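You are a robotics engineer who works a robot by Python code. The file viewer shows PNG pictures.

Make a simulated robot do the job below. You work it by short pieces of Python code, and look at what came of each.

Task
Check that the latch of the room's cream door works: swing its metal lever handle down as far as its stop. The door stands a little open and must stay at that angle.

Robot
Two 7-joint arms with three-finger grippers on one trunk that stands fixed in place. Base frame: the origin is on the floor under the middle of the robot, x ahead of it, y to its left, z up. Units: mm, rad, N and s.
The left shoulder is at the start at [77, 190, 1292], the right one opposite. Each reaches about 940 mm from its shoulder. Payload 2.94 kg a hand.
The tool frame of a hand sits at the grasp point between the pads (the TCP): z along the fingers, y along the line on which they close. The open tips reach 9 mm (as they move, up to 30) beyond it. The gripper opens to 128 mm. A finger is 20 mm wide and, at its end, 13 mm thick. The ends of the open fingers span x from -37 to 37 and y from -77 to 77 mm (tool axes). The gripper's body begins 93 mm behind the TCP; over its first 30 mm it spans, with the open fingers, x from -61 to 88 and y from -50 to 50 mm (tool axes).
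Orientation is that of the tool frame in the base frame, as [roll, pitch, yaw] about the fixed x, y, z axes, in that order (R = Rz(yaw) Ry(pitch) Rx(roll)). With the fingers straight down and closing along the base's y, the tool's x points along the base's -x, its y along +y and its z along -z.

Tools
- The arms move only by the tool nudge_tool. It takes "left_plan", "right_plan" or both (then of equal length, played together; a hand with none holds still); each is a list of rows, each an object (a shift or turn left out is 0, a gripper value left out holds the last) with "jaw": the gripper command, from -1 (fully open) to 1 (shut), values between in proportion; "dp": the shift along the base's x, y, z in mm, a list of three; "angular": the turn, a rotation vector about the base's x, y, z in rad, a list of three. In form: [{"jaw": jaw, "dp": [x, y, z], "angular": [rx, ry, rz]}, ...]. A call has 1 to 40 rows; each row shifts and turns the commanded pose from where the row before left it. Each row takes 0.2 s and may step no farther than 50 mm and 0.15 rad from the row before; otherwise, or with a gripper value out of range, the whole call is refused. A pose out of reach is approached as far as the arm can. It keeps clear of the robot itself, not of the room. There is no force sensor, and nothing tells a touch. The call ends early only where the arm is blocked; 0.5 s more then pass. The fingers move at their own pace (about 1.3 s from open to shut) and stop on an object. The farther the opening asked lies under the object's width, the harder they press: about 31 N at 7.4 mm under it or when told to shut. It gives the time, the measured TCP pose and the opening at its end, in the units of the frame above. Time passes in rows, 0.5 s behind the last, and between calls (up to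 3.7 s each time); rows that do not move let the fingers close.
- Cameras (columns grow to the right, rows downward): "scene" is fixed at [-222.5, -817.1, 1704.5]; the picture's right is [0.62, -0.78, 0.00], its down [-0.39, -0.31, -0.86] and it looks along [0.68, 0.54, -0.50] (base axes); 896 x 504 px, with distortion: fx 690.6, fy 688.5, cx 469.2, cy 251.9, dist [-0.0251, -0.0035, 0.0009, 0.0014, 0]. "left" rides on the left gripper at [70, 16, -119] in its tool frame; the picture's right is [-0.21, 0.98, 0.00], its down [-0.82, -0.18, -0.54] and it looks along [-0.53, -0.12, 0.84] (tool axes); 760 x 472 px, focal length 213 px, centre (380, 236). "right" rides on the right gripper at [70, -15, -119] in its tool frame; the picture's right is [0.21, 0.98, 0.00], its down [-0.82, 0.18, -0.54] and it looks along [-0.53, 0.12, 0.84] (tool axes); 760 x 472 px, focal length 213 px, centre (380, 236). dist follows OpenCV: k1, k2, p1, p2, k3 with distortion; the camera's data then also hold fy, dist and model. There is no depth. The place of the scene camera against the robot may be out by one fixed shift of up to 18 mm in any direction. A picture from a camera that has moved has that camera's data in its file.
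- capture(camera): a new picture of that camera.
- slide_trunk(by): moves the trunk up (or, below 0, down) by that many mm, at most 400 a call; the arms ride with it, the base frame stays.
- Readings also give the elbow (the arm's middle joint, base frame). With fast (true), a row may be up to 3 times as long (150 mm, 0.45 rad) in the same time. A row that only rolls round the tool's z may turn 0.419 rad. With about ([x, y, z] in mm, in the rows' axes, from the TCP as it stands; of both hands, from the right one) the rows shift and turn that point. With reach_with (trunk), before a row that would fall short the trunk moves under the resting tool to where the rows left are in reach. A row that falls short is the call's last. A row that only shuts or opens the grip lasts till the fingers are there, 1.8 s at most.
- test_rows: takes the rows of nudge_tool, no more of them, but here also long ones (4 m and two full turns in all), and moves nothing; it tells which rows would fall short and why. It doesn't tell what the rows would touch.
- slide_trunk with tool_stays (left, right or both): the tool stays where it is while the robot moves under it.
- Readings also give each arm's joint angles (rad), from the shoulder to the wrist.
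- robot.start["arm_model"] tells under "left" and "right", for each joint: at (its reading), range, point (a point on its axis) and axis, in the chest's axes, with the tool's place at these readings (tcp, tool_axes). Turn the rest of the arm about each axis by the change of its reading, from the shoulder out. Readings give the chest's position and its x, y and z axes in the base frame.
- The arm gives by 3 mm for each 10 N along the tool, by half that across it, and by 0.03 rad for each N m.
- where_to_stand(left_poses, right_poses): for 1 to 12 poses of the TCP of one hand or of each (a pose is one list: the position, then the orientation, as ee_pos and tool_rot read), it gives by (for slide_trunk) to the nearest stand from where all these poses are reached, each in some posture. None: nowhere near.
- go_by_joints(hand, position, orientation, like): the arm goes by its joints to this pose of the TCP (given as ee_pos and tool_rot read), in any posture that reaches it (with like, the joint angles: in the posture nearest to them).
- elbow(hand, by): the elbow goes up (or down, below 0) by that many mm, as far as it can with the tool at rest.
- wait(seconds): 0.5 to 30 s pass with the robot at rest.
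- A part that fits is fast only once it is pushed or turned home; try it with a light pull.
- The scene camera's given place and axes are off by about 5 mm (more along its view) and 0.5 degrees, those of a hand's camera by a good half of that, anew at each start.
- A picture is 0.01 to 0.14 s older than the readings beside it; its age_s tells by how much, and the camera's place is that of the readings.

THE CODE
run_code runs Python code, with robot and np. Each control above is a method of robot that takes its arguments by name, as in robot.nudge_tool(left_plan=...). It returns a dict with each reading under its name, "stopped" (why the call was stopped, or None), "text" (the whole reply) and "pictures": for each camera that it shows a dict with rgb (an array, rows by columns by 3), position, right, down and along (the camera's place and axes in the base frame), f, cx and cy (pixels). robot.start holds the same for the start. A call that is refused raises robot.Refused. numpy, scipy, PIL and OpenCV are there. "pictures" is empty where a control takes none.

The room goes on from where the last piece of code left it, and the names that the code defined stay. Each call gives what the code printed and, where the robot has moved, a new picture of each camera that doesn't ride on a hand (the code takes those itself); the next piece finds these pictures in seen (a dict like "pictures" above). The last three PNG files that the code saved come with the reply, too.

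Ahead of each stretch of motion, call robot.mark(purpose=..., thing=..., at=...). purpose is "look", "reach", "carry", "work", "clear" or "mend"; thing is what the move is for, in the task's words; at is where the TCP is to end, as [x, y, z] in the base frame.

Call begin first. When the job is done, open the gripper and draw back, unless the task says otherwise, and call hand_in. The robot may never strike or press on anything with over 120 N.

Request:
begin()

```text
The code runs in /workdir/runs/start0.
time_s: 0.0
left_ee_pos: [484.8, -51.0, 1174.7]
left_tool_rot: [3.141, -0.001, -3.138]
left_opening: 128.1
left_joint angles: [1.925, 0.738, -1.077, 1.782, 1.731, -1.775, 1.494]
left_elbow: [430.5, 273.9, 1340.5]
right_ee_pos: [400.4, -501.5, 1257.3]
right_tool_rot: [-3.141, 0.0, -3.138]
right_opening: 128.0
right_joint angles: [2.213, 0.361, 1.543, 1.768, 1.222, 1.798, 1.408]
right_elbow: [422.7, -174.0, 1412.2]
trunk travel left (down, up): [-483.0, 64.0]
chest position: [29.5, -0.4, 1279.6]
chest axes: [[0.9405, 0.0, -0.3397], [0.0, 1.0, 0.0], [0.3397, 0.0, 0.9405]]
at 0 s; pictures: scene
```

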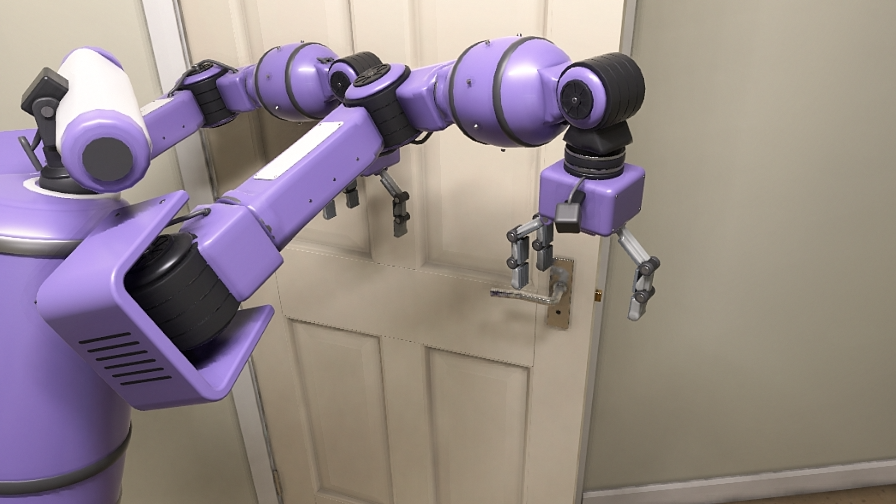

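```python
from PIL import Image
import cv2
print(robot.start.keys())
P={}
for c in ['scene','left','right']:
    r=robot.capture(camera=c)
    p=r['pictures'][c]; P[c]=p
    print(c,{k:v for k,v in p.items() if k!='rgb'})
    im=Image.fromarray(p['rgb'])
    if c=='scene':
        im.crop((460,220,660,370)).resize((1200,900),Image.LANCZOS).save('scene_c.png')
    else:
        im.resize((1520,944),Image.LANCZOS).save(c+'.png')
print(robot.start['arm_model'])
```

```text
dict_keys(['stopped', 'text', 'time_s', 'left_ee_pos', 'left_tool_rot', 'left_opening', 'left_joint angles', 'left_elbow', 'right_ee_pos', 'right_tool_rot', 'right_opening', 'right_joint angles', 'right_elbow', 'trunk travel left (down, up)', 'chest position', 'chest axes', 'pictures', 'arm_model'])
scene {'position': array([-222.5, -817.1, 1704.5]), 'right': array([ 0.6229, -0.7823,  0.    ]), 'down': array([-0.3926, -0.3127, -0.8649]), 'along': array([ 0.6766,  0.5388, -0.5019]), 'f': 690.6, 'cx': 469.2, 'cy': 251.9, 'fy': 688.5, 'dist': array([-0.0251, -0.0035,  0.0009,  0.0014,  0.    ]), 'model': 'radial', 'age_s': 0.089}
left {'position': array([ 415.2,  -34.8, 1293.8]), 'right': array([ 2.123e-01,  9.773e-01, -6.000e-04]), 'down': array([ 0.8215, -0.1782,  0.5417]), 'along': array([ 0.5292, -0.1155, -0.8405]), 'f': 212.8, 'cx': 380.0, 'cy': 236.0, 'age_s': 0.023}
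right {'position': array([ 331. , -515.8, 1377. ]), 'right': array([-0.2171,  0.9761,  0.0012]), 'down': array([0.8208, 0.1819, 0.5414]), 'along': array([ 0.5283,  0.1185, -0.8407]), 'f': 212.8, 'cx': 380.0, 'cy': 236.0, 'age_s': 0.023}
{'left': {'at': [1.92492, 0.73775, -1.07634, 1.78111, 1.73206, -1.77483, 1.49313], 'range': [[-1.15192, 2.96706], [-0.40143, 2.56563], [-2.56563, 2.56563], [0.03491, 2.51327], [-2.86234, 2.86234], [-2.00713, 2.00713], [-3.00197, 3.00197]], 'point': [[20.0, 125.6, 0.0], [40.2, 190.0, 27.7], [133.0, 224.1, 74.2], [355.3, 274.5, 192.3], [382.9, 173.0, 230.8], [383.8, -50.0, 280.5], [402.5, -50.1, 228.7]], 'axis': [[0.0, -0.9553, -0.2955], [-0.3467, -0.2772, 0.8961], [-0.8496, -0.3121, -0.4253], [0.4938, -0.1872, -0.8492], [-0.0039, 0.9761, -0.2175], [-0.9376, -0.0792, -0.3386], [-0.3397, 0.0007, 0.9405]], 'slides': [False, False, False, False, False, False, False], 'tcp': [464.6, -50.2, 56.6], 'tool_axes': [[-0.9405, -0.0017, -0.3397], [-0.0014, 1.0, -0.0012], [0.3397, -0.0007, -0.9405]]}, 'right': {'at': [2.2136, 0.36181, 1.54305, 1.76872, 1.22121, 1.79769, 1.40918], 'range': [[-1.15192, 2.96706], [-0.40143, 2.56563], [-2.56563, 2.56563], [0.03491, 2.51327], [-2.86234, 2.86234], [-2.00713, 2.00713], [-3.00197, 3.00197]], 'point': [[20.0, -125.7, 0.0], [37.3, -188.4, 32.9], [124.5, -175.5, 97.4], [326.0, -175.5, 256.4], [326.2, -281.2, 293.4], [275.6, -501.0, 329.8], [294.3, -501.0, 278.0]], 'axis': [[0.0, -0.9553, 0.2955], [0.5995, -0.2365, -0.7646], [0.7989, 0.1179, 0.5899], [0.5979, -0.2632, -0.7571], [-0.2217, -0.962, 0.1593], [0.9285, -0.1584, 0.3359], [0.3401, -0.0003, -0.9404]], 'slides': [False, False, False, False, False, False, False], 'tcp': [356.5, -501.0, 106.0], 'tool_axes': [[-0.9404, -0.0026, -0.3401], [-0.0024, 1.0, -0.0012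], [0.3401, -0.0003, -0.9404]]}}
at 0 s; pictures: scene_c.png, left.png, right.png
```

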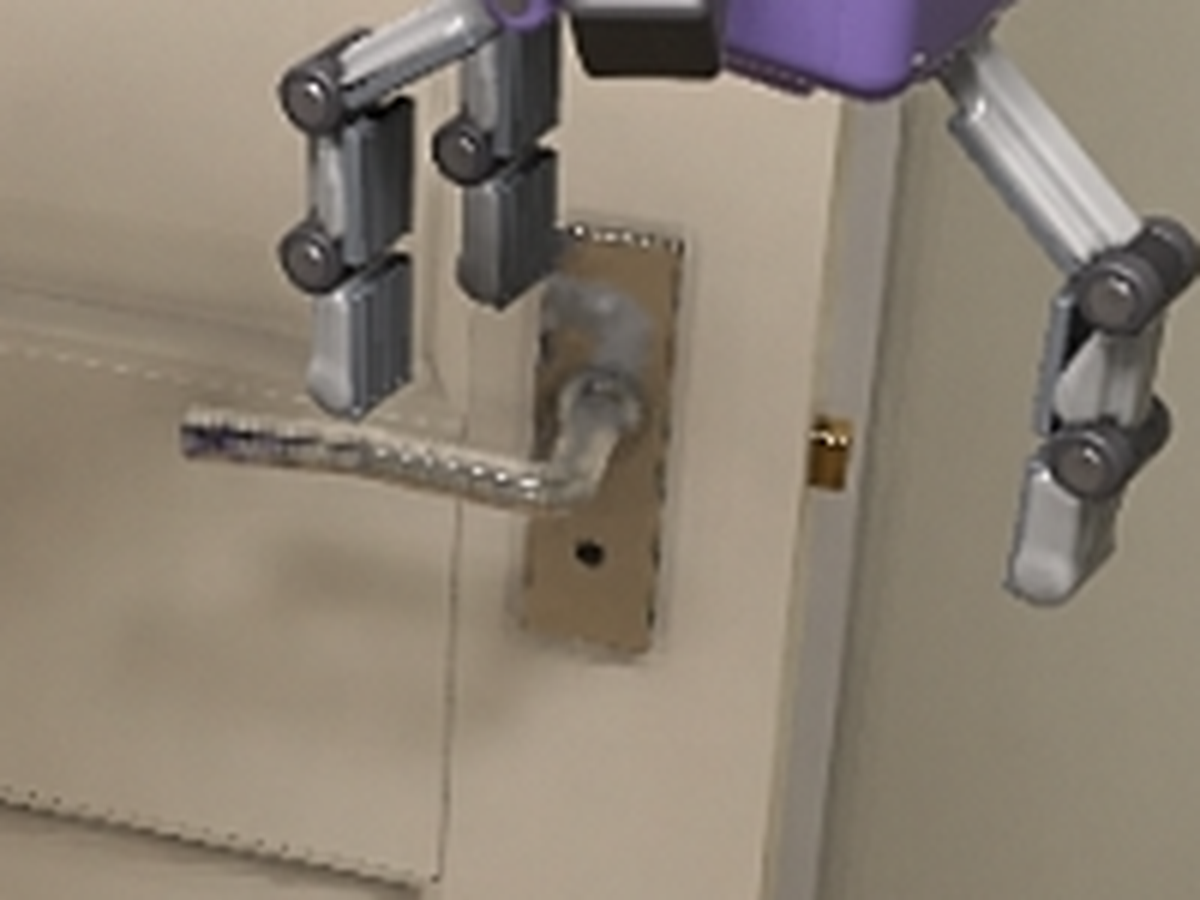

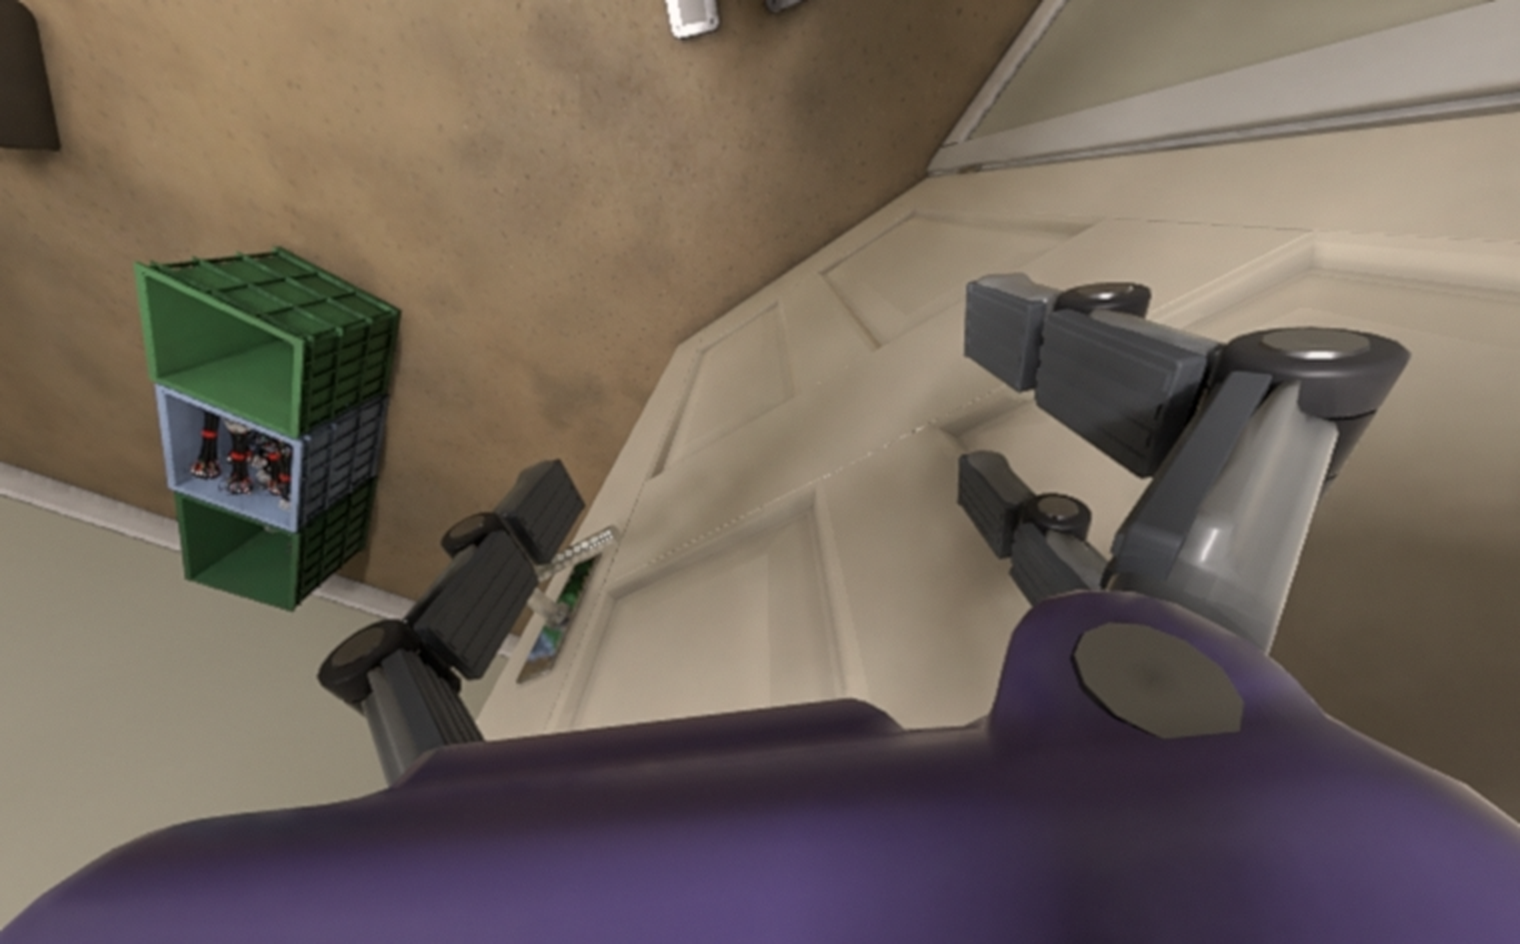

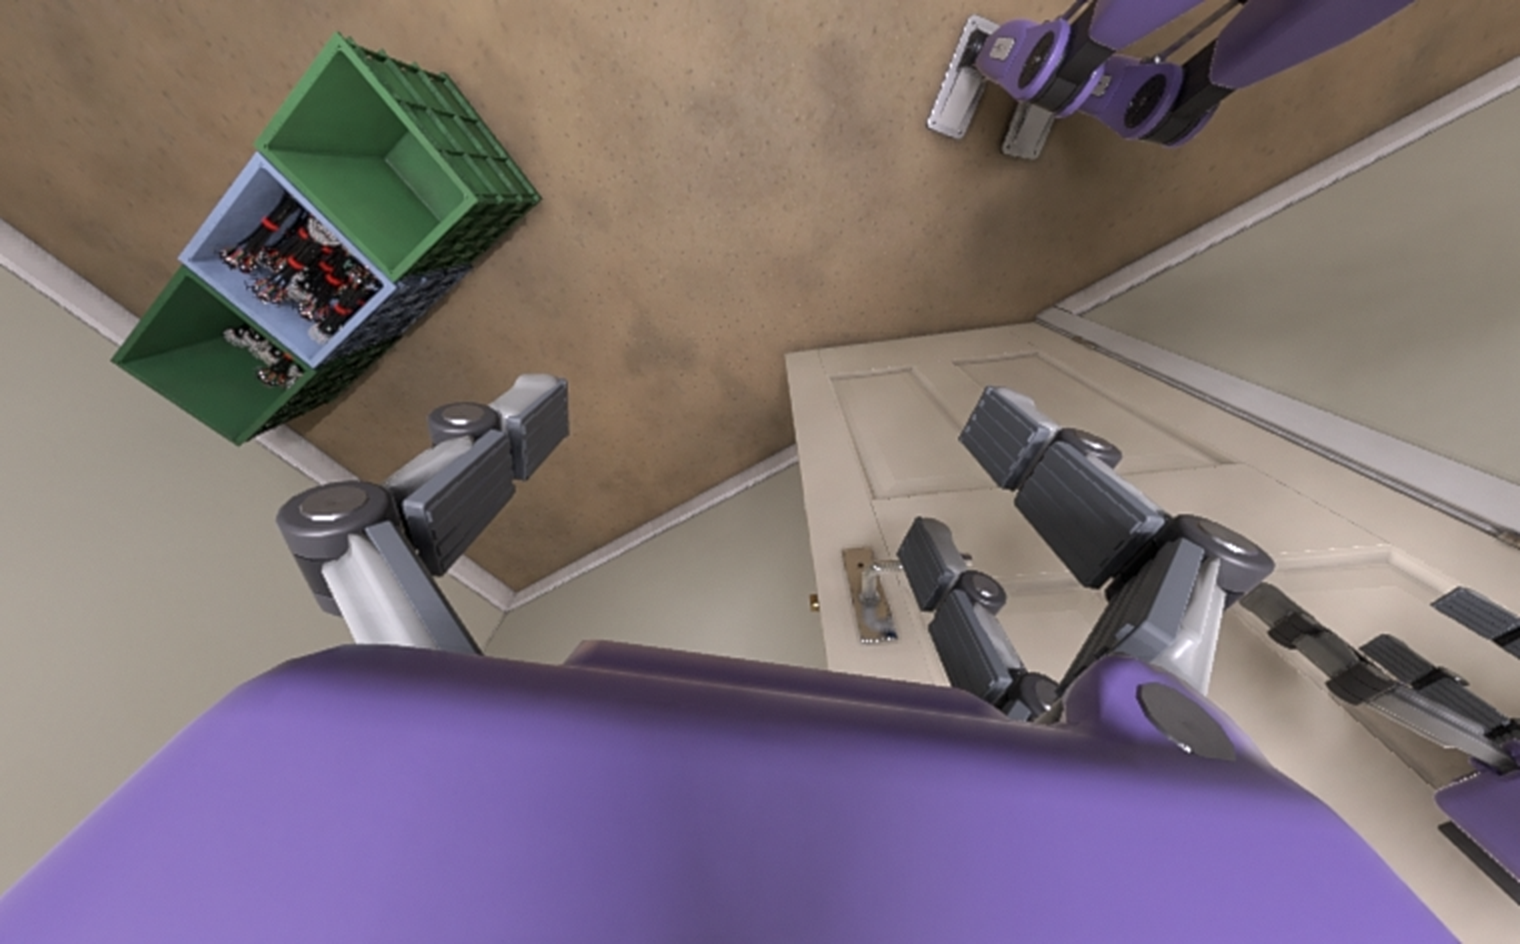

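```python
from PIL import ImageDraw
def crop(p,box,s,name,grid=10,pts=None):
    im=Image.fromarray(p['rgb']).crop(box).resize(((box[2]-box[0])*s,(box[3]-box[1])*s),Image.BICUBIC)
    d=ImageDraw.Draw(im)
    for x in range((box[0]//grid+1)*grid,box[2],grid):
        d.line([((x-box[0]+.5)*s,0),((x-box[0]+.5)*s,8)],fill=(255,0,0)); d.text(((x-box[0]+.5)*s+2,8),str(x),fill=(255,0,0))
    for y in range((box[1]//grid+1)*grid,box[3],grid):
        d.line([(0,(y-box[1]+.5)*s),(8,(y-box[1]+.5)*s)],fill=(255,0,0)); d.text((10,(y-box[1]+.5)*s-4),str(y),fill=(255,0,0))
    if pts is not None:
        for u,v in pts:
            X=(u-box[0]+.5)*s;Y=(v-box[1]+.5)*s
            d.ellipse([X-3,Y-3,X+3,Y+3],outline=(0,255,0))
    im.save(name)
crop(P['scene'],(480,245,615,340),10,'a.png')
crop(P['left'],(240,245,330,355),10,'b.png')
crop(P['right'],(395,255,505,335),12,'c.png')
```

```text
at 0 s; pictures: a.png, b.png, c.png
```

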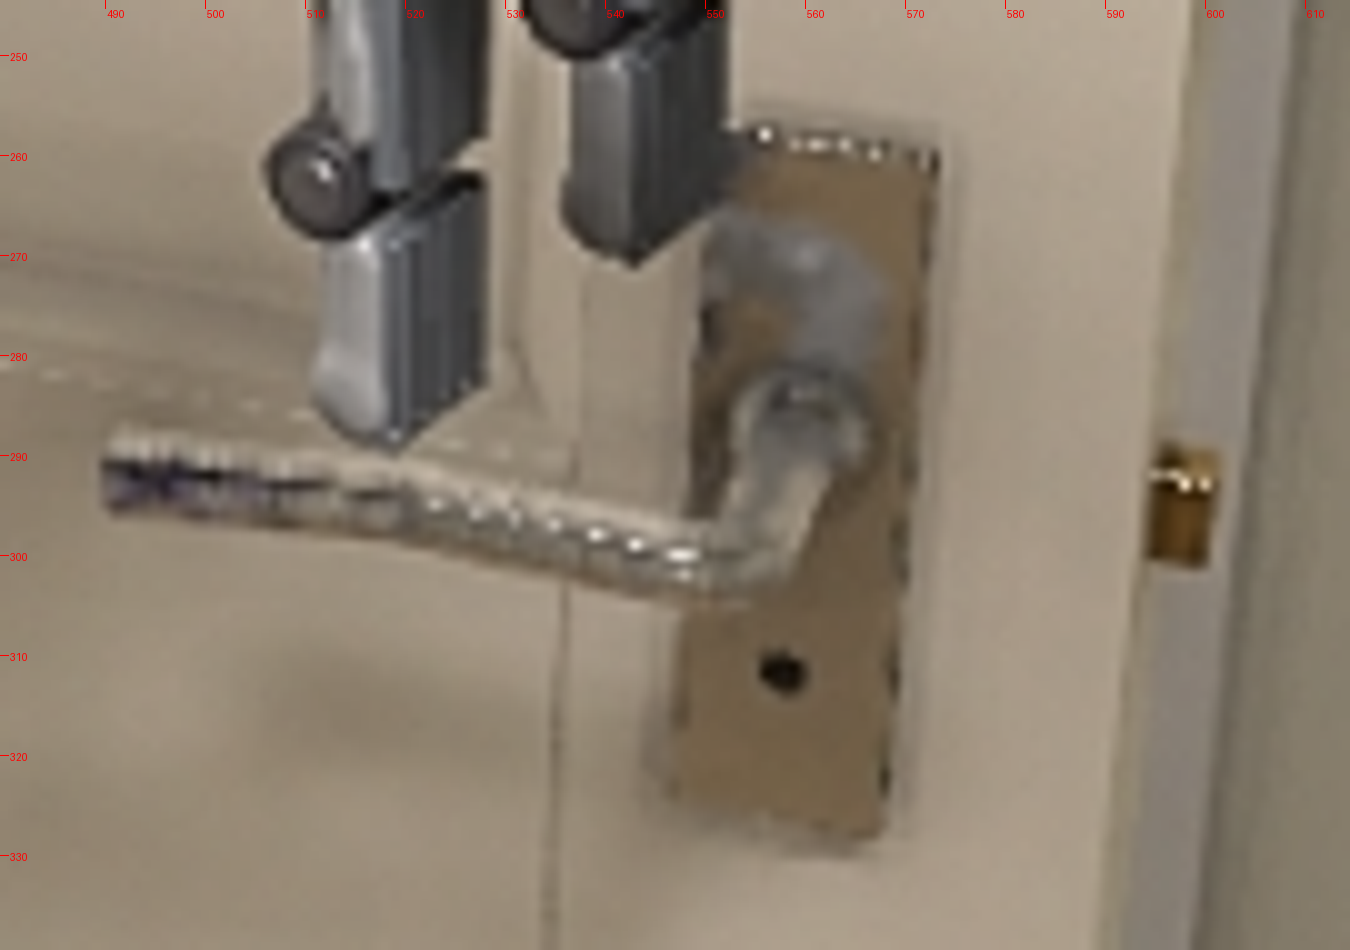

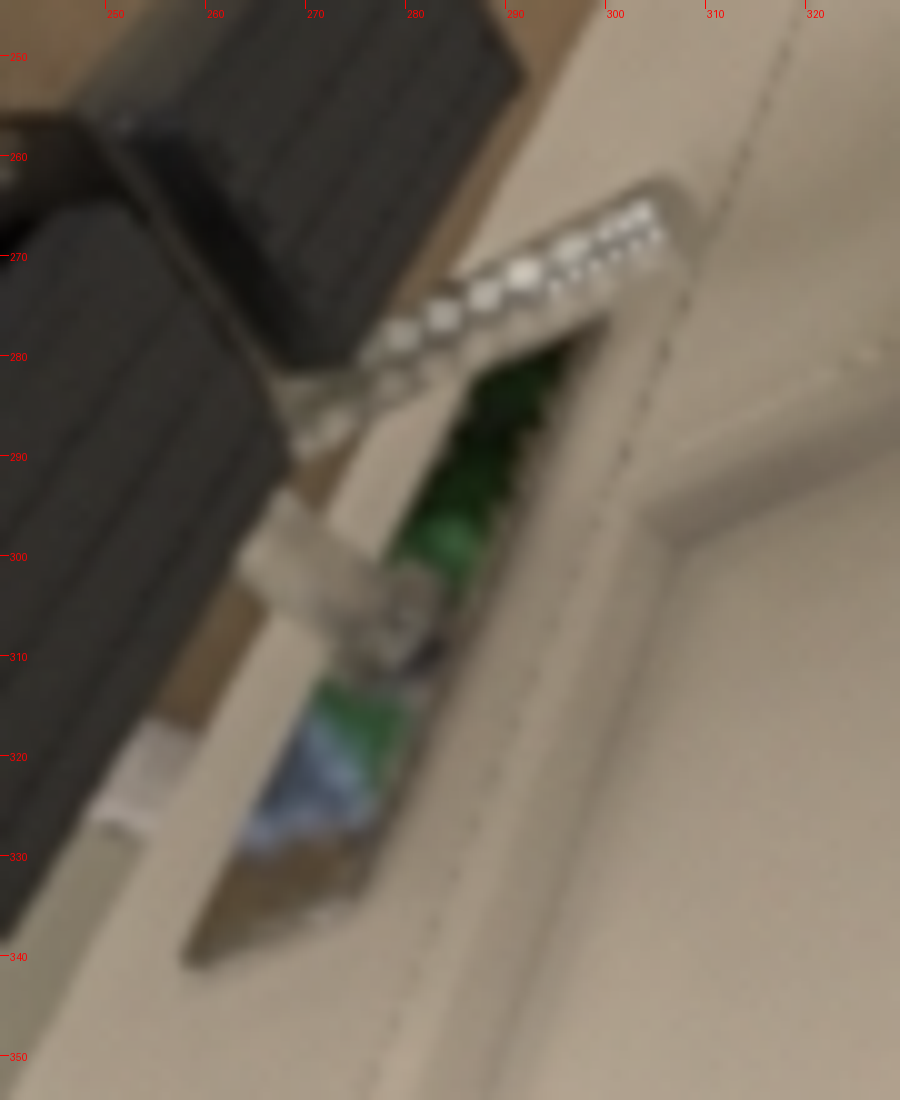

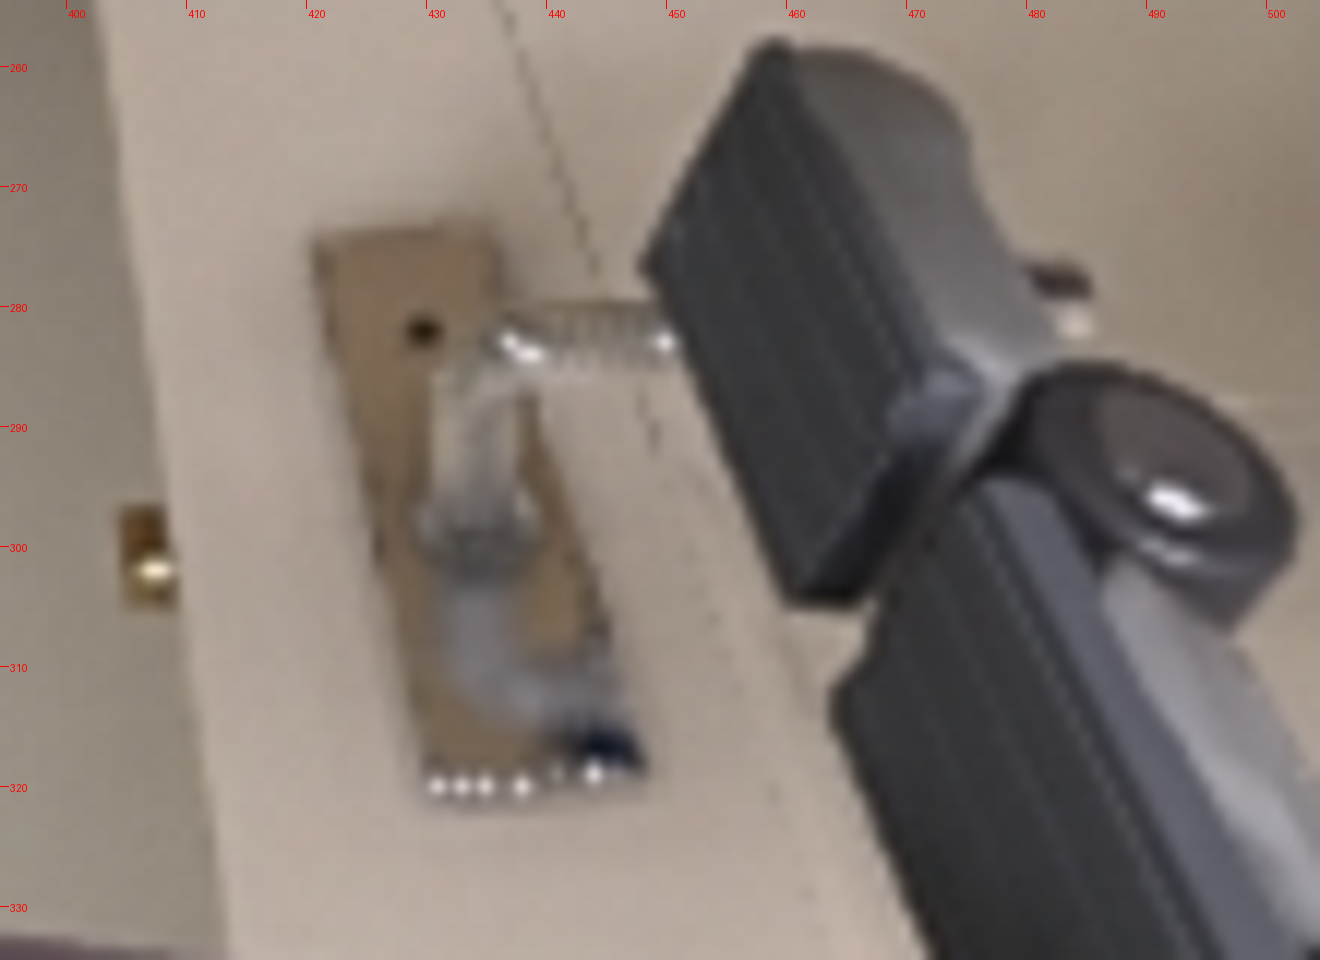

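```python
def ray(p,u,v):
    if 'dist' in p:
        K=np.array([[p['f'],0,p['cx']],[0,p['fy'],p['cy']],[0,0,1]])
        x,y=cv2.undistortPoints(np.array([[[u,v]]],float),K,np.array(p['dist']))[0,0]
    else:
        x=(u-p['cx'])/p['f'];y=(v-p['cy'])/p['f']
    d=x*p['right']+y*p['down']+p['along']
    return np.array(p['position']),d/np.linalg.norm(d)
def proj(p,X):
    X=np.atleast_2d(X)-p['position']
    c=np.stack([X@p['right'],X@p['down'],X@p['along']],1)
    if 'dist' in p:
        K=np.array([[p['f'],0,p['cx']],[0,p['fy'],p['cy']],[0,0,1]])
        return cv2.projectPoints(c,np.zeros(3),np.zeros(3),K,np.array(p['dist']))[0][:,0]
    return np.stack([c[:,0]/c[:,2]*p['f']+p['cx'],c[:,1]/c[:,2]*p['f']+p['cy']],1)
def tri(obs):
    A=np.zeros((3,3));b=np.zeros(3);rs=[]
    for p,u,v in obs:
        o,d=ray(p,u,v);M=np.eye(3)-np.outer(d,d);A+=M;b+=M@o;rs.append((o,M))
    X=np.linalg.solve(A,b)
    return X.round(1),[round(float(np.linalg.norm(M@(X-o))),1) for o,M in rs]
def onz(p,u,v,z):
    o,d=ray(p,u,v);return o+d*(z-o[2])/d[2]
S,L,Rr=P['scene'],P['left'],P['right']
print('plate top free',tri([(S,573,260),(L,258,341),(Rr,430,321)]))
print('plate top hinge',tri([(S,551,257),(L,275.5,335),(Rr,448.5,319.5)]))
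print('plate bot free',tri([(S,567.5,328.5),(L,287,283),(Rr,420.5,274.5)]))
print('plate bot hinge',tri([(S,546,324),(L,300.5,276),(Rr,435.5,273.5)]))
print('key',tri([(S,557.7,311.7),(Rr,429.7,282)]))
print('hub',tri([(S,559.5,287),(L,279,307),(Rr,434.3,298.5)]))
print('tip',tri([(S,490,292),(L,307,267),(Rr,485,280)]))
print('tip',tri([(L,307,267),(Rr,485,280)]))
print('latch',tri([(S,598,295),(Rr,406.5,301)]))
print('floor',onz(Rr,393,176.5,8),onz(Rr,518,160.5,8),onz(L,339,172.5,8),onz(L,464,88.5,8))
print('wall',onz(Rr,530,155,0),onz(Rr,759,36,0),onz(Rr,255,298,0),onz(Rr,397,223,0))
```

```text
plate top free (array([ 710.3, -313.4, 1083.1]), [4.5, 2.2, 4.0])
plate top hinge (array([ 698.7, -275. , 1082.1]), [4.7, 4.1, 3.3])
plate bot free (array([ 708. , -315.2,  940.2]), [5.9, 7.9, 2.8])
plate bot hinge (array([ 694.8, -276.3,  940.4]), [5.9, 7.5, 2.4])
key (array([ 698.9, -295.7,  969.4]), [3.0, 3.0])
hub (array([ 700.4, -294.9, 1024. ]), [3.4, 1.6, 2.7])
tip (array([ 617.3, -202.7, 1021.2]), [6.0, 3.6, 2.8])
tip (array([ 619.9, -204.6, 1022.1]), [0.7, 0.7])
latch (array([ 727.8, -357.6, 1018.6]), [2.3, 2.3])
floor [ 725.05102553 -340.16318899    8.        ] [458.7422128  395.48138241   8.        ] [ 727.22063116 -356.39509829    8.        ] [461.28295141 381.52598156   8.        ]
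wall [413.7312269  454.87967892   0.        ] [-312.62350063 1207.23172442    0.        ] [ 2133.59308766 -1325.22247115     0.        ] [1057.28598523 -223.64623026    0.        ]
at 0 s; pictures: none, as the robot has not moved
```

```python
from scipy.spatial.transform import Rotation as Rot, Slerp
ang=np.radians(19.9)
a=np.array([np.cos(ang),np.sin(ang),0]); n=-a; t=np.array([-np.sin(ang),np.cos(ang),0]); up=np.array([0,0,1.])
H=np.array([703,-295,1023.])
G=H+48*n+70*t
R1=Rot.from_matrix(np.stack([t,up,a],1))
p0=np.array(robot.start['right_ee_pos']);R0=Rot.from_euler('xyz',robot.start['right_tool_rot'])
pre=G+85*n
print(G,pre,R1.as_euler('xyz'),(R1*R0.inv()).magnitude())
def rows_from(ps,Rs,jaws=None):
    rows=[]
    for i in range(1,len(ps)):
        r={'dp':[float(x) for x in ps[i]-ps[i-1]],'angular':[float(x) for x in (Rs[i]*Rs[i-1].inv()).as_rotvec()]}
        if jaws is not None: r['jaw']=float(jaws[i])
        rows.append(r)
    return rows
def prof(N,k=3):
    v=np.minimum(np.minimum(np.arange(1,N+1),np.arange(N,0,-1)),k).astype(float)
    return np.r_[0,np.cumsum(v)/v.sum()]
N=20
s=prof(N)
c1=pre+70*n
ps=[(1-u)**2*p0+2*u*(1-u)*c1+u*u*pre for u in s]
sl=Slerp([0,1],Rot.concatenate([R0,R1]))
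Rs=[sl(min(u,1)) for u in s]
jaws=-1+s*1.0
rows=rows_from(ps,Rs,jaws)
print(max(np.linalg.norm(r['dp']) for r in rows),max(np.linalg.norm(r['angular']) for r in rows))
print(robot.test_rows(right_plan=rows)['text'])
ext=rows+[{'dp':list(85*a)}]
pp=[G];RR=[R1]
for th in np.radians(np.arange(10,71,10)):
    Q=Rot.from_rotvec(n*th);pp.append(H+Q.apply(G-H));RR.append(Q*R1)
ext+=rows_from(pp,RR)
print(robot.test_rows(right_plan=ext)['text'])
print(robot.where_to_stand(right_poses=[list(p)+list(r.as_euler('xyz')) for p,r in zip([pre]+pp,[R1]+RR)])['text'])
```

```text
[ 634.03960139 -245.51804952 1023.        ] [ 554.11511059 -274.45031129 1023.        ] [1.57079633 0.         1.91811685] 1.9091097315328989
33.144037428246925 0.10606165175182797
right hand would fall short: row 15, 16, 17, 18, 19 (row 15: joint 3, 6 at its end (1 is at the shoulder); short by 5.0 mm and 0.052 rad; another posture of the arm reaches the last pose; with reach_with the robot looks for a place from which the rows are in reach)
right hand would fall short: row 15, 16, 17, 18, 19, 20, 21, 22, 23, 24, 25, 26, 27, 28 (row 15: joint 3, 6 at its end (1 is at the shoulder); short by 5.0 mm and 0.052 rad; another posture of the arm reaches the last pose; with reach_with the robot looks for a place from which the rows are in reach)
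by: 0.0
at 0 s; pictures: scene
```

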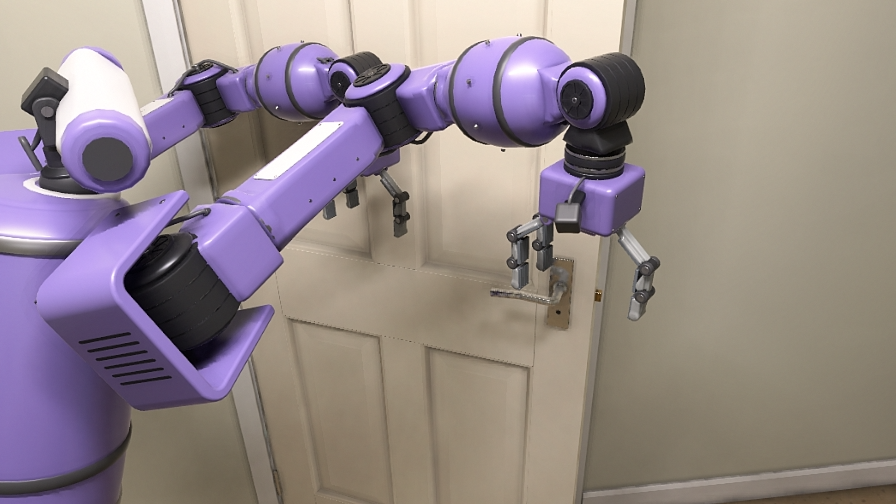

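```python
from scipy.optimize import least_squares
AM=robot.start['arm_model']
Cp=np.array(robot.start['chest position']);CA=np.array(robot.start['chest axes']).T
def fk(q,hand='right',Cp=Cp,CA=CA):
    m=AM[hand];R=np.eye(3);T=np.zeros(3);pts=[]
    for i in range(7):
        pt=np.array(m['point'][i]);ax=np.array(m['axis'][i]);ax=ax/np.linalg.norm(ax)
        pts.append(Cp+CA@(R@pt+T))
        Q=Rot.from_rotvec(ax*(q[i]-m['at'][i])).as_matrix()
        T=T+R@(pt-Q@pt);R=R@Q
    return Cp+CA@(R@np.array(m['tcp'])+T),Rot.from_matrix(CA@R@np.array(m['tool_axes']).T),np.array(pts)
q0=np.array(AM['right']['at']);rng=np.array(AM['right']['range'])
print(fk(q0)[0],fk(q0)[1].as_euler('xyz'),fk(q0)[2].round())
def ik(p,R,qi,w=0.01,hand='right'):
    rng=np.array(AM[hand]['range'])
    def f(q):
        P_,R_,_=fk(q,hand);return np.r_[(P_-p)/100,(R_*R.inv()).as_rotvec()*3,w*(q-qi)]
    r=least_squares(f,np.clip(qi,rng[:,0]+1e-3,rng[:,1]-1e-3),bounds=(rng[:,0],rng[:,1]))
    return r.x,np.linalg.norm(r.fun[:6])
np.set_printoptions(precision=2,suppress=True,linewidth=160)
rg=np.random.default_rng(0)
R1B=Rot.from_matrix(np.stack([-t,-up,a],1))
for name,RT in [('A',R1),('B',R1B)]:
    sols=[]
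    for k in range(40):
        qi=rg.uniform(rng[:,0],rng[:,1]) if k else q0
        q,e=ik(pre,RT,qi)
        if e<0.01: sols.append(q)
    sols.sort(key=lambda q:np.linalg.norm(q-q0))
    print(name)
    for q in sols[:18]: print(q,round(np.linalg.norm(q-q0),2),fk(q)[2][3].round())
```

```text
[ 400.79645 -501.4     1258.18995] [-3.14128546e+00  4.09777659e-04 -3.13896015e+00] [[  48. -126. 1273.]
 [  76. -189. 1298.]
 [ 180. -176. 1329.]
 [ 423. -176. 1410.]
 [ 436. -282. 1445.]
 [ 401. -501. 1496.]
 [ 401. -501. 1441.]]
A
[ 0.13  1.2  -0.33  2.09  1.87  0.41  0.7 ] 3.39 [  63. -533. 1125.]
[ 0.41  1.46 -0.77  2.11  1.87  0.71  0.87] 3.44 [ 124. -551. 1205.]
[ 0.44  1.48 -0.81  2.11  1.87  0.73  0.88] 3.45 [ 129. -551. 1210.]
[ 0.19  0.14  0.44  2.1   1.26 -0.74  0.65] 3.53 [  26. -261.  913.]
[ 0.69  1.55 -1.13  2.12  1.89  0.86  0.93] 3.54 [ 158. -549. 1240.]
[ 0.24  0.05  0.53  2.1   1.24 -0.85  0.6 ] 3.58 [  41. -227.  908.]
[ 0.93  1.57 -1.42  2.12  1.9   0.95  0.97] 3.66 [ 181. -543. 1260.]
[ 1.04  1.58 -1.56  2.12  1.9   0.99  0.99] 3.73 [ 192. -540. 1269.]
[ 0.63 -0.33  1.06  2.12  1.08 -1.38  0.35] 3.81 [148. -85. 936.]
[ 0.76 -0.38  1.22  2.12  1.04 -1.49  0.29] 3.87 [178. -63. 953.]
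[ 0.84 -0.4   1.32  2.12  1.01 -1.55  0.25] 3.9 [196. -51. 965.]
[ 0.84 -0.4   1.32  2.12  1.01 -1.55  0.25] 3.9 [196. -51. 965.]
[ 0.84 -0.4   1.32  2.12  1.01 -1.55  0.25] 3.9 [196. -51. 965.]
[ 0.06  0.88 -0.05  2.09 -0.54 -0.09  2.91] 4.06 [  16. -477. 1038.]
[ 0.06  0.88 -0.05  2.09 -0.55 -0.09  2.91] 4.06 [  16. -477. 1038.]
[ 0.06  0.89 -0.06  2.09 -0.63 -0.1   3.  ] 4.14 [  17. -479. 1040.]
[ 1.7   1.46 -2.39  2.11  1.96  1.27  1.11] 4.24 [ 267. -502. 1320.]
[ 1.83  1.38 -2.57  2.1   2.    1.37  1.15] 4.36 [ 292. -483. 1333.]
B
[ 0.05  0.86 -0.04  2.09  2.84  0.08  2.66] 3.82 [  14. -472. 1033.]
[ 0.05  0.85 -0.03  2.09  2.86  0.08  2.63] 3.83 [  14. -472. 1032.]
[ 0.05  0.85 -0.03  2.09  2.86  0.08  2.63] 3.83 [  14. -472. 1032.]
[ 0.05  0.85 -0.03  2.09  2.86  0.08  2.63] 3.83 [  14. -472. 1032.]
[ 0.05  0.85 -0.03  2.09  2.86  0.08  2.63] 3.83 [  14. -472. 1032.]
[ 0.05  0.85 -0.03  2.09  2.86  0.08  2.63] 3.83 [  14. -472. 1032.]
[ 0.06  0.89 -0.06  2.09  2.51  0.1   3.  ] 3.83 [  17. -479. 1040.]
[ 0.06  0.89 -0.06  2.09  2.51  0.1   3.  ] 3.83 [  17. -479. 1040.]
[ 0.06  0.89 -0.06  2.09  2.51  0.1   3.  ] 3.83 [  17. -479. 1040.]
[ 0.84 -0.4   1.32  2.12 -2.14  1.55  0.25] 3.91 [196. -51. 965.]
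[ 0.05  0.85 -0.03  2.09 -0.28 -0.08 -0.51] 4.12 [  14. -472. 1032.]
[ 0.05  0.84 -0.02  2.09 -0.09 -0.08 -0.71] 4.14 [  12. -468. 1028.]
[ 0.06  0.93 -0.09  2.09 -0.92 -0.13  0.18] 4.19 [  22. -489. 1052.]
[ 1.48 -0.32  2.1   2.11  0.67 -1.99  3.  ] 4.31 [ 332.  -24. 1086.]
[ 0.05  0.79  0.01  2.09  0.52 -0.09 -1.34] 4.35 [   9. -457. 1017.]
[ 0.08  1.06 -0.19  2.09 -1.19 -0.25  0.53] 4.35 [  38. -512. 1085.]
[ 0.05  0.79  0.01  2.09  0.53 -0.09 -1.36] 4.36 [   8. -456. 1016.]
[ 0.05  0.79  0.01  2.09  0.54 -0.09 -1.36] 4.36 [   8. -456. 1016.]
at 0 s; pictures: none, as the robot has not moved
```

```python
def handpts(P_,R_):
    loc=[[x,y,z] for x in(-37,37) for y in(-77,77) for z in (9,)]+[[x,y,-93] for x in(-61,88) for y in(-50,50)]+[[x,y,-50] for x in(-37,37) for y in(-95,95)]
    return P_+R_.apply(np.array(loc,float))
for qi in ([0.13,1.2,-0.33,2.09,1.87,0.41,0.7],[0.1,0.6,0.15,2.09,1.3,-0.3,0.7],[0.19,0.14,0.44,2.1,1.26,-0.74,0.65],[0.5,1.5,-0.9,2.11,1.87,0.75,0.88]):
    q1,e=ik(pre,R1,np.array(qi));print('goal',q1,e)
    for u in np.linspace(0,1,11):
        P_,R_,pts=fk(q0+(q1-q0)*u)
        line=p0+np.clip((P_-p0)@(pre-p0)/np.sum((pre-p0)**2),0,1)*(pre-p0)
        hp=handpts(P_,R_)
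        print(round(u,1),P_.round(),'off',round(np.linalg.norm(P_-line)),'door',round(((hp-H)@n).min()),'t',round((P_-H)@t),'elb',pts[3].round(),R_.as_matrix()[:,2])
    q=q1
    for p_,r_ in zip(pp,RR):
        q,e=ik(p_,r_,q);print('   ',q,round(e,3))
```

```text
goal [ 0.13  1.21 -0.33  2.09  1.87  0.41  0.7 ] 8.2119728887759e-07
0.0 [ 401. -501. 1258.] off 1 door 280 t -91 elb [ 423. -176. 1410.] [ 0. -0. -1.]
0.1 [ 332. -592. 1275.] off 115 door 353 t -153 elb [ 436. -223. 1348.] [-0.15 -0.31 -0.94]
0.2 [ 265. -652. 1333.] off 216 door 420 t -186 elb [ 433. -271. 1287.] [-0.36 -0.58 -0.73]
0.3 [ 225. -672. 1421.] off 294 door 465 t -192 elb [ 415. -317. 1230.] [-0.54 -0.75 -0.38]
0.4 [ 232. -651. 1517.] off 344 door 443 t -175 elb [ 383. -360. 1180.] [-0.6  -0.8   0.06]
0.5 [ 291. -597. 1589.] off 362 door 377 t -144 elb [ 340. -401. 1140.] [-0.49 -0.72  0.5 ]
0.6 [ 391. -520. 1606.] off 349 door 263 t -106 elb [ 288. -437. 1111.] [-0.2  -0.53  0.82]
0.7 [ 504. -438. 1548.] off 315 door 141 t -67 elb [ 232. -469. 1095.] [ 0.19 -0.29  0.94]
0.8 [ 591. -364. 1414.] off 275 door 54 t -27 elb [ 173. -496. 1092.] [ 0.59 -0.04  0.81]
0.9 [ 616. -309. 1226.] off 173 door 39 t 17 elb [ 115. -517. 1103.] [0.87 0.18 0.46]
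1.0 [ 554. -274. 1023.] off 0 door 124 t 70 elb [  63. -533. 1126.] [0.94 0.34 0.  ]
    [ 0.45  1.14 -0.51  1.93  2.07  0.38  0.53] 0.0
    [ 0.46  1.14 -0.55  1.91  1.99  0.4   0.44] 0.0
    [ 0.47  1.14 -0.58  1.87  1.91  0.42  0.34] 0.0
    [ 0.48  1.14 -0.61  1.84  1.83  0.43  0.25] 0.0
    [ 0.49  1.14 -0.64  1.8   1.76  0.44  0.16] 0.0
    [ 0.51  1.15 -0.67  1.76  1.68  0.45  0.07] 0.0
    [ 0.52  1.15 -0.69  1.72  1.62  0.46 -0.02] 0.0
    [ 0.53  1.16 -0.7   1.69  1.55  0.47 -0.11] 0.0
goal [ 0.08  0.5   0.19  2.09  1.26 -0.36  0.89] 4.0546221471369565e-05
0.0 [ 401. -501. 1258.] off 1 door 280 t -91 elb [ 423. -176. 1410.] [ 0. -0. -1.]
0.1 [ 341. -584. 1258.] off 102 door 337 t -149 elb [ 439. -200. 1338.] [-0.23 -0.33 -0.91]
0.2 [ 289. -642. 1300.] off 185 door 395 t -186 elb [ 440. -225. 1265.] [-0.46 -0.6  -0.66]
0.3 [ 265. -669. 1369.] off 243 door 422 t -203 elb [ 425. -251. 1194.] [-0.59 -0.76 -0.27]
0.4 [ 282. -663. 1443.] off 273 door 402 t -203 elb [ 395. -276. 1127.] [-0.57 -0.8   0.18]
0.5 [ 340. -628. 1493.] off 274 door 347 t -189 elb [ 351. -301. 1068.] [-0.38 -0.73  0.57]
0.6 [ 427. -570. 1499.] off 252 door 244 t -164 elb [ 295. -323. 1019.] [-0.05 -0.57  0.82]
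0.7 [ 518. -498. 1445.] off 222 door 153 t -128 elb [ 230. -342.  982.] [ 0.34 -0.35  0.87]
0.8 [ 585. -421. 1335.] off 201 door 81 t -78 elb [ 156. -358.  958.] [ 0.69 -0.11  0.71]
0.9 [ 602. -346. 1185.] off 130 door 67 t -13 elb [  79. -370.  950.] [0.91 0.13 0.39]
1.0 [ 554. -274. 1023.] off 0 door 124 t 70 elb [   0. -377.  957.] [0.94 0.34 0.  ]
    [ 0.31  0.42  0.16  1.92  1.09 -0.42  0.95] 0.0
    [ 0.3   0.49  0.09  1.9   1.11 -0.33  0.81] 0.0
    [ 0.29  0.58  0.01  1.86  1.12 -0.21  0.69] 0.0
    [ 0.3   0.68 -0.08  1.83  1.09 -0.11  0.61] 0.0
    [ 0.31  0.75 -0.14  1.79  1.03 -0.02  0.55] 0.0
    [ 0.32  0.8  -0.19  1.75  0.96  0.04  0.48] 0.0
    [ 0.33  0.83 -0.23  1.71  0.89  0.09  0.42] 0.0
    [ 0.34  0.86 -0.25  1.68  0.81  0.13  0.35] 0.0
goal [ 0.19  0.14  0.44  2.1   1.26 -0.74  0.65] 4.970320943933402e-07
0.0 [ 401. -501. 1258.] off 1 door 280 t -91 elb [ 423. -176. 1410.] [ 0. -0. -1.]
0.1 [ 354. -581. 1253.] off 92 door 325 t -150 elb [ 439. -187. 1338.] [-0.23 -0.36 -0.91]
0.2 [ 317. -640. 1287.] off 164 door 373 t -193 elb [ 441. -199. 1264.] [-0.42 -0.64 -0.64]
0.3 [ 308. -670. 1344.] off 211 door 379 t -218 elb [ 428. -212. 1192.] [-0.51 -0.82 -0.25]
0.4 [ 334. -670. 1402.] off 232 door 358 t -227 elb [ 401. -225. 1123.] [-0.44 -0.88  0.17]
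0.5 [ 393. -640. 1438.] off 228 door 302 t -219 elb [ 361. -238. 1060.] [-0.22 -0.82  0.53]
0.6 [ 470. -587. 1433.] off 207 door 212 t -195 elb [ 309. -248. 1006.] [ 0.11 -0.67  0.74]
0.7 [ 545. -517. 1379.] off 190 door 140 t -155 elb [ 247. -257.  962.] [ 0.47 -0.44  0.76]
0.8 [ 595. -437. 1281.] off 176 door 81 t -97 elb [ 177. -262.  932.] [ 0.77 -0.18  0.61]
0.9 [ 600. -355. 1155.] off 111 door 74 t -21 elb [ 102. -263.  915.] [0.94 0.09 0.33]
1.0 [ 554. -274. 1023.] off 0 door 124 t 70 elb [  26. -261.  913.] [0.94 0.34 0.  ]
    [ 0.39  0.13  0.39  1.93  1.12 -0.71  0.69] 0.0
    [ 0.37  0.17  0.35  1.9   1.16 -0.65  0.49] 0.0
    [ 0.35  0.21  0.32  1.87  1.22 -0.6   0.29] 0.0
    [ 0.34  0.24  0.29  1.83  1.28 -0.56  0.07] 0.0
    [ 0.34  0.27  0.28  1.79  1.35 -0.52 -0.16] 0.0
    [ 0.34  0.29  0.27  1.75  1.42 -0.51 -0.39] 0.0
    [ 0.34  0.31  0.28  1.72  1.49 -0.52 -0.63] 0.0
    [ 0.36  0.31  0.3   1.68  1.54 -0.53 -0.85] 0.0
goal [ 0.5   1.5  -0.89  2.11  1.88  0.77  0.9 ] 1.011375765039348e-06
0.0 [ 401. -501. 1258.] off 1 door 280 t -91 elb [ 423. -176. 1410.] [ 0. -0. -1.]
0.1 [ 324. -591. 1302.] off 126 door 362 t -149 elb [ 433. -229. 1366.] [-0.11 -0.32 -0.94]
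0.2 [ 251. -639. 1383.] off 239 door 429 t -169 elb [ 429. -281. 1322.] [-0.31 -0.6  -0.74]
0.3 [ 207. -637. 1489.] off 331 door 466 t -153 elb [ 415. -330. 1281.] [-0.5  -0.77 -0.39]
0.4 [ 212. -589. 1593.] off 395 door 443 t -110 elb [ 390. -375. 1245.] [-0.6  -0.8   0.06]
0.5 [ 275. -507. 1664.] off 426 door 356 t -54 elb [ 356. -416. 1216.] [-0.54 -0.67  0.51]
0.6 [ 381. -411. 1671.] off 424 door 230 t 1 elb [ 316. -453. 1195.] [-0.29 -0.44  0.85]
0.7 [ 501. -324. 1596.] off 395 door 104 t 41 elb [ 272. -486. 1185.] [ 0.09 -0.15  0.98]
0.8 [ 593. -267. 1442.] off 338 door 22 t 64 elb [ 225. -513. 1185.] [0.5  0.1  0.86]
0.9 [ 619. -251. 1236.] off 203 door 17 t 70 elb [ 179. -535. 1196.] [0.82 0.28 0.5 ]
1.0 [ 554. -274. 1023.] off 0 door 124 t 70 elb [ 137. -551. 1219.] [ 0.94  0.34 -0.  ]
    [ 0.7   1.34 -0.91  1.94  2.01  0.63  0.78] 0.0
    [ 0.72  1.32 -0.95  1.92  1.97  0.64  0.64] 0.0
    [ 0.73  1.31 -0.98  1.89  1.92  0.66  0.51] 0.0
    [ 0.74  1.3  -1.01  1.85  1.88  0.67  0.38] 0.0
    [ 0.75  1.29 -1.04  1.81  1.83  0.68  0.26] 0.0
    [ 0.75  1.29 -1.06  1.77  1.79  0.68  0.14] 0.0
    [ 0.76  1.29 -1.08  1.73  1.75  0.69  0.03] 0.0
    [ 0.77  1.29 -1.1   1.7   1.7   0.69 -0.09] 0.0
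at 0 s; pictures: none, as the robot has not moved
```

```python
pL=np.array(robot.start['left_ee_pos']);RL=Rot.from_euler('xyz',robot.start['left_tool_rot'])
def path(p0,R0,p1,R1,c,N=20,j0=-1,j1=0,lead=1.0):
    s=prof(N)
    ps=[(1-u)**2*p0+2*u*(1-u)*c+u*u*p1 for u in s]
    sl=Slerp([0,1],Rot.concatenate([R0,R1]))
    Rs=[sl(min(u*lead,1)) for u in s]
    return ps,Rs,rows_from(ps,Rs,j0+(j1-j0)*s)
def swing(G,RT,mx=60):
    pp=[G];RR=[RT]
    for th in np.radians(np.arange(10,mx+1,10)):
        Q=Rot.from_rotvec(n*th);pp.append(H+Q.apply(G-H));RR.append(Q*RT)
    return pp,RR
qL0=np.array(AM['left']['at'])
for name,RT in [('A',R1),('B',R1B)]:
    for hand,ps0,Rs0,qs in [('left',pL,RL,qL0),('right',p0,R0,q0)]:
        ps,Rs,rows=path(ps0,Rs0,pre,RT,pre+60*n)
        sp,sR=swing(G,RT)
        ext=rows+[{'dp':list(85*a)}]+rows_from(sp,sR)
        print(name,hand,robot.test_rows(**{hand+'_plan':ext})['text'])
        q=qs
        for i,(p_,r_) in enumerate(zip(ps+sp,Rs+sR)):
            q,e=ik(p_,r_,q,hand=hand)
            if i%4==0 or i==len(ps): print('   ',i,q,round(e,3),fk(q,hand)[2][3].round())
```

```text
A left left hand would fall short: row 3, 4, 5, 6, 7, 8, 9, 10, 11, 12, 13, 14, 15, 16, 17, 18, 19, 20, 21, 22, 23, 24, 25, 26, 27 (row 3: the arm would meet the other arm; short by 27.0 mm and 0.105 rad; the last pose is in reach with the trunk moved by -150.0 mm; with reach_with the robot looks for a place from which the rows are in reach)
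    0 [ 1.93  0.74 -1.08  1.78  1.73 -1.78  1.5 ] 0.0 [ 429.  274. 1340.]
    4 [ 2.03  0.45 -1.26  1.64  1.54 -1.82  1.45] 0.0 [ 438.  162. 1343.]
    8 [ 2.13  0.09 -1.5   1.35  1.34 -1.86  1.28] 0.0 [ 404.   32. 1334.]
    12 [ 2.17 -0.22 -1.73  1.05  1.17 -1.85  1.05] 0.0 [ 346.  -58. 1302.]
    16 [ 2.09 -0.4  -1.96  0.87  0.94 -1.84  0.84] 0.0 [ 306.  -92. 1252.]
    20 [ 1.98 -0.4  -2.07  0.89  0.63 -1.87  0.69] 0.0 [ 311.  -81. 1219.]
    21 [ 1.94 -0.32 -2.12  0.78  0.6  -1.7   0.65] 0.0 [ 333.  -59. 1213.]
    24 [ 1.72 -0.4  -1.98  0.51  0.3  -1.63  1.06] 0.0 [ 302.  -62. 1153.]
A right right hand would fall short: row 15, 16, 17, 18, 19, 20, 21, 22, 23, 24, 25, 26, 27 (row 15: joint 3, 6 at its end (1 is at the shoulder); short by 4.0 mm and 0.035 rad; another posture of the arm reaches the last pose; with reach_with the robot looks for a place from which the rows are in reach)
    0 [2.21 0.36 1.54 1.77 1.22 1.8  1.41] 0.0 [ 423. -176. 1410.]
    4 [2.2  0.29 1.73 1.93 1.42 1.85 1.55] 0.0 [ 426. -153. 1394.]
    8 [2.2  0.27 2.02 2.1  1.75 1.87 1.68] 0.0 [ 429. -146. 1382.]
    12 [2.18 0.34 2.37 2.17 2.1  1.9  1.72] 0.0 [ 433. -169. 1371.]
    16 [2.08 0.27 2.57 2.15 2.54 2.01 1.96] 0.291 [ 439. -150. 1323.]
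    20 [2.02 0.15 2.57 2.09 2.86 2.01 2.3 ] 0.709 [ 434. -115. 1290.]
    21 [2.01 0.15 2.57 1.92 2.86 1.96 2.33] 0.619 [ 435. -117. 1286.]
    24 [1.93 0.18 2.57 1.82 2.86 1.95 1.8 ] 0.698 [ 436. -133. 1259.]
B left left hand would fall short: row 5, 20, 21, 22, 23, 24, 25, 26, 27 (row 5: the arm would meet the other arm; short by 8.0 mm and 0.035 rad; the last pose is in reach with the trunk moved by -150.0 mm; with reach_with the robot looks for a place from which the rows are in reach)
    0 [ 1.93  0.74 -1.08  1.78  1.73 -1.78  1.5 ] 0.0 [ 429.  274. 1340.]
    4 [ 1.88  0.63 -1.14  1.91  1.39 -1.58  1.92] 0.0 [ 438.  242. 1313.]
    8 [ 1.83  0.42 -1.3   1.95  0.82 -1.59  2.5 ] 0.0 [ 441.  173. 1265.]
    12 [ 1.77  0.16 -1.48  1.76  0.34 -1.77  2.94] 0.0 [ 420.   90. 1214.]
    16 [ 1.45 -0.13 -1.38  1.36 -0.34 -1.88  3.  ] 0.0 [ 345.   32. 1096.]
    20 [ 1.06 -0.4  -0.95  1.03 -1.2  -1.64  3.  ] 0.177 [ 231.  -15. 1024.]
    21 [ 1.09 -0.4  -0.69  0.95 -1.32 -1.42  3.  ] 0.193 [ 243.  -14. 1032.]
    24 [ 0.81 -0.4  -0.56  1.36 -1.27 -1.15  3.  ] 1.164 [185.   9. 984.]
B right right hand would fall short: row 10, 11, 12, 13, 14, 15, 16, 17, 18, 19, 20, 21, 22, 23, 24, 25, 26, 27 (row 10: joint 3, 4 at its end (1 is at the shoulder); short by 17.0 mm and 0.105 rad; another posture of the arm reaches the last pose; with reach_with the robot looks for a place from which the rows are in reach)
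    0 [2.21 0.36 1.54 1.77 1.22 1.8  1.41] 0.0 [ 423. -176. 1410.]
    4 [2.17 0.06 1.64 2.17 1.58 1.62 1.12] 0.0 [ 417.  -75. 1361.]
    8 [ 2.03 -0.26  1.83  2.49  2.27  1.59  0.75] 0.0 [ 382.   10. 1271.]
    12 [ 2.29  0.    2.57  2.51  2.86  1.56 -0.18] 0.099 [ 401.  -39. 1371.]
    16 [ 2.07  0.15  2.57  2.31  2.86  2.   -0.6 ] 0.513 [ 433. -109. 1308.]
    20 [ 2.02  0.15  2.57  2.09  2.86  2.01 -0.84] 0.708 [ 434. -115. 1291.]
    21 [ 2.01  0.15  2.57  1.92  2.86  1.96 -0.81] 0.619 [ 434. -117. 1287.]
    24 [ 1.93  0.18  2.57  1.82  2.86  1.95 -1.34] 0.698 [ 436. -133. 1259.]
at 0 s; pictures: scene
```

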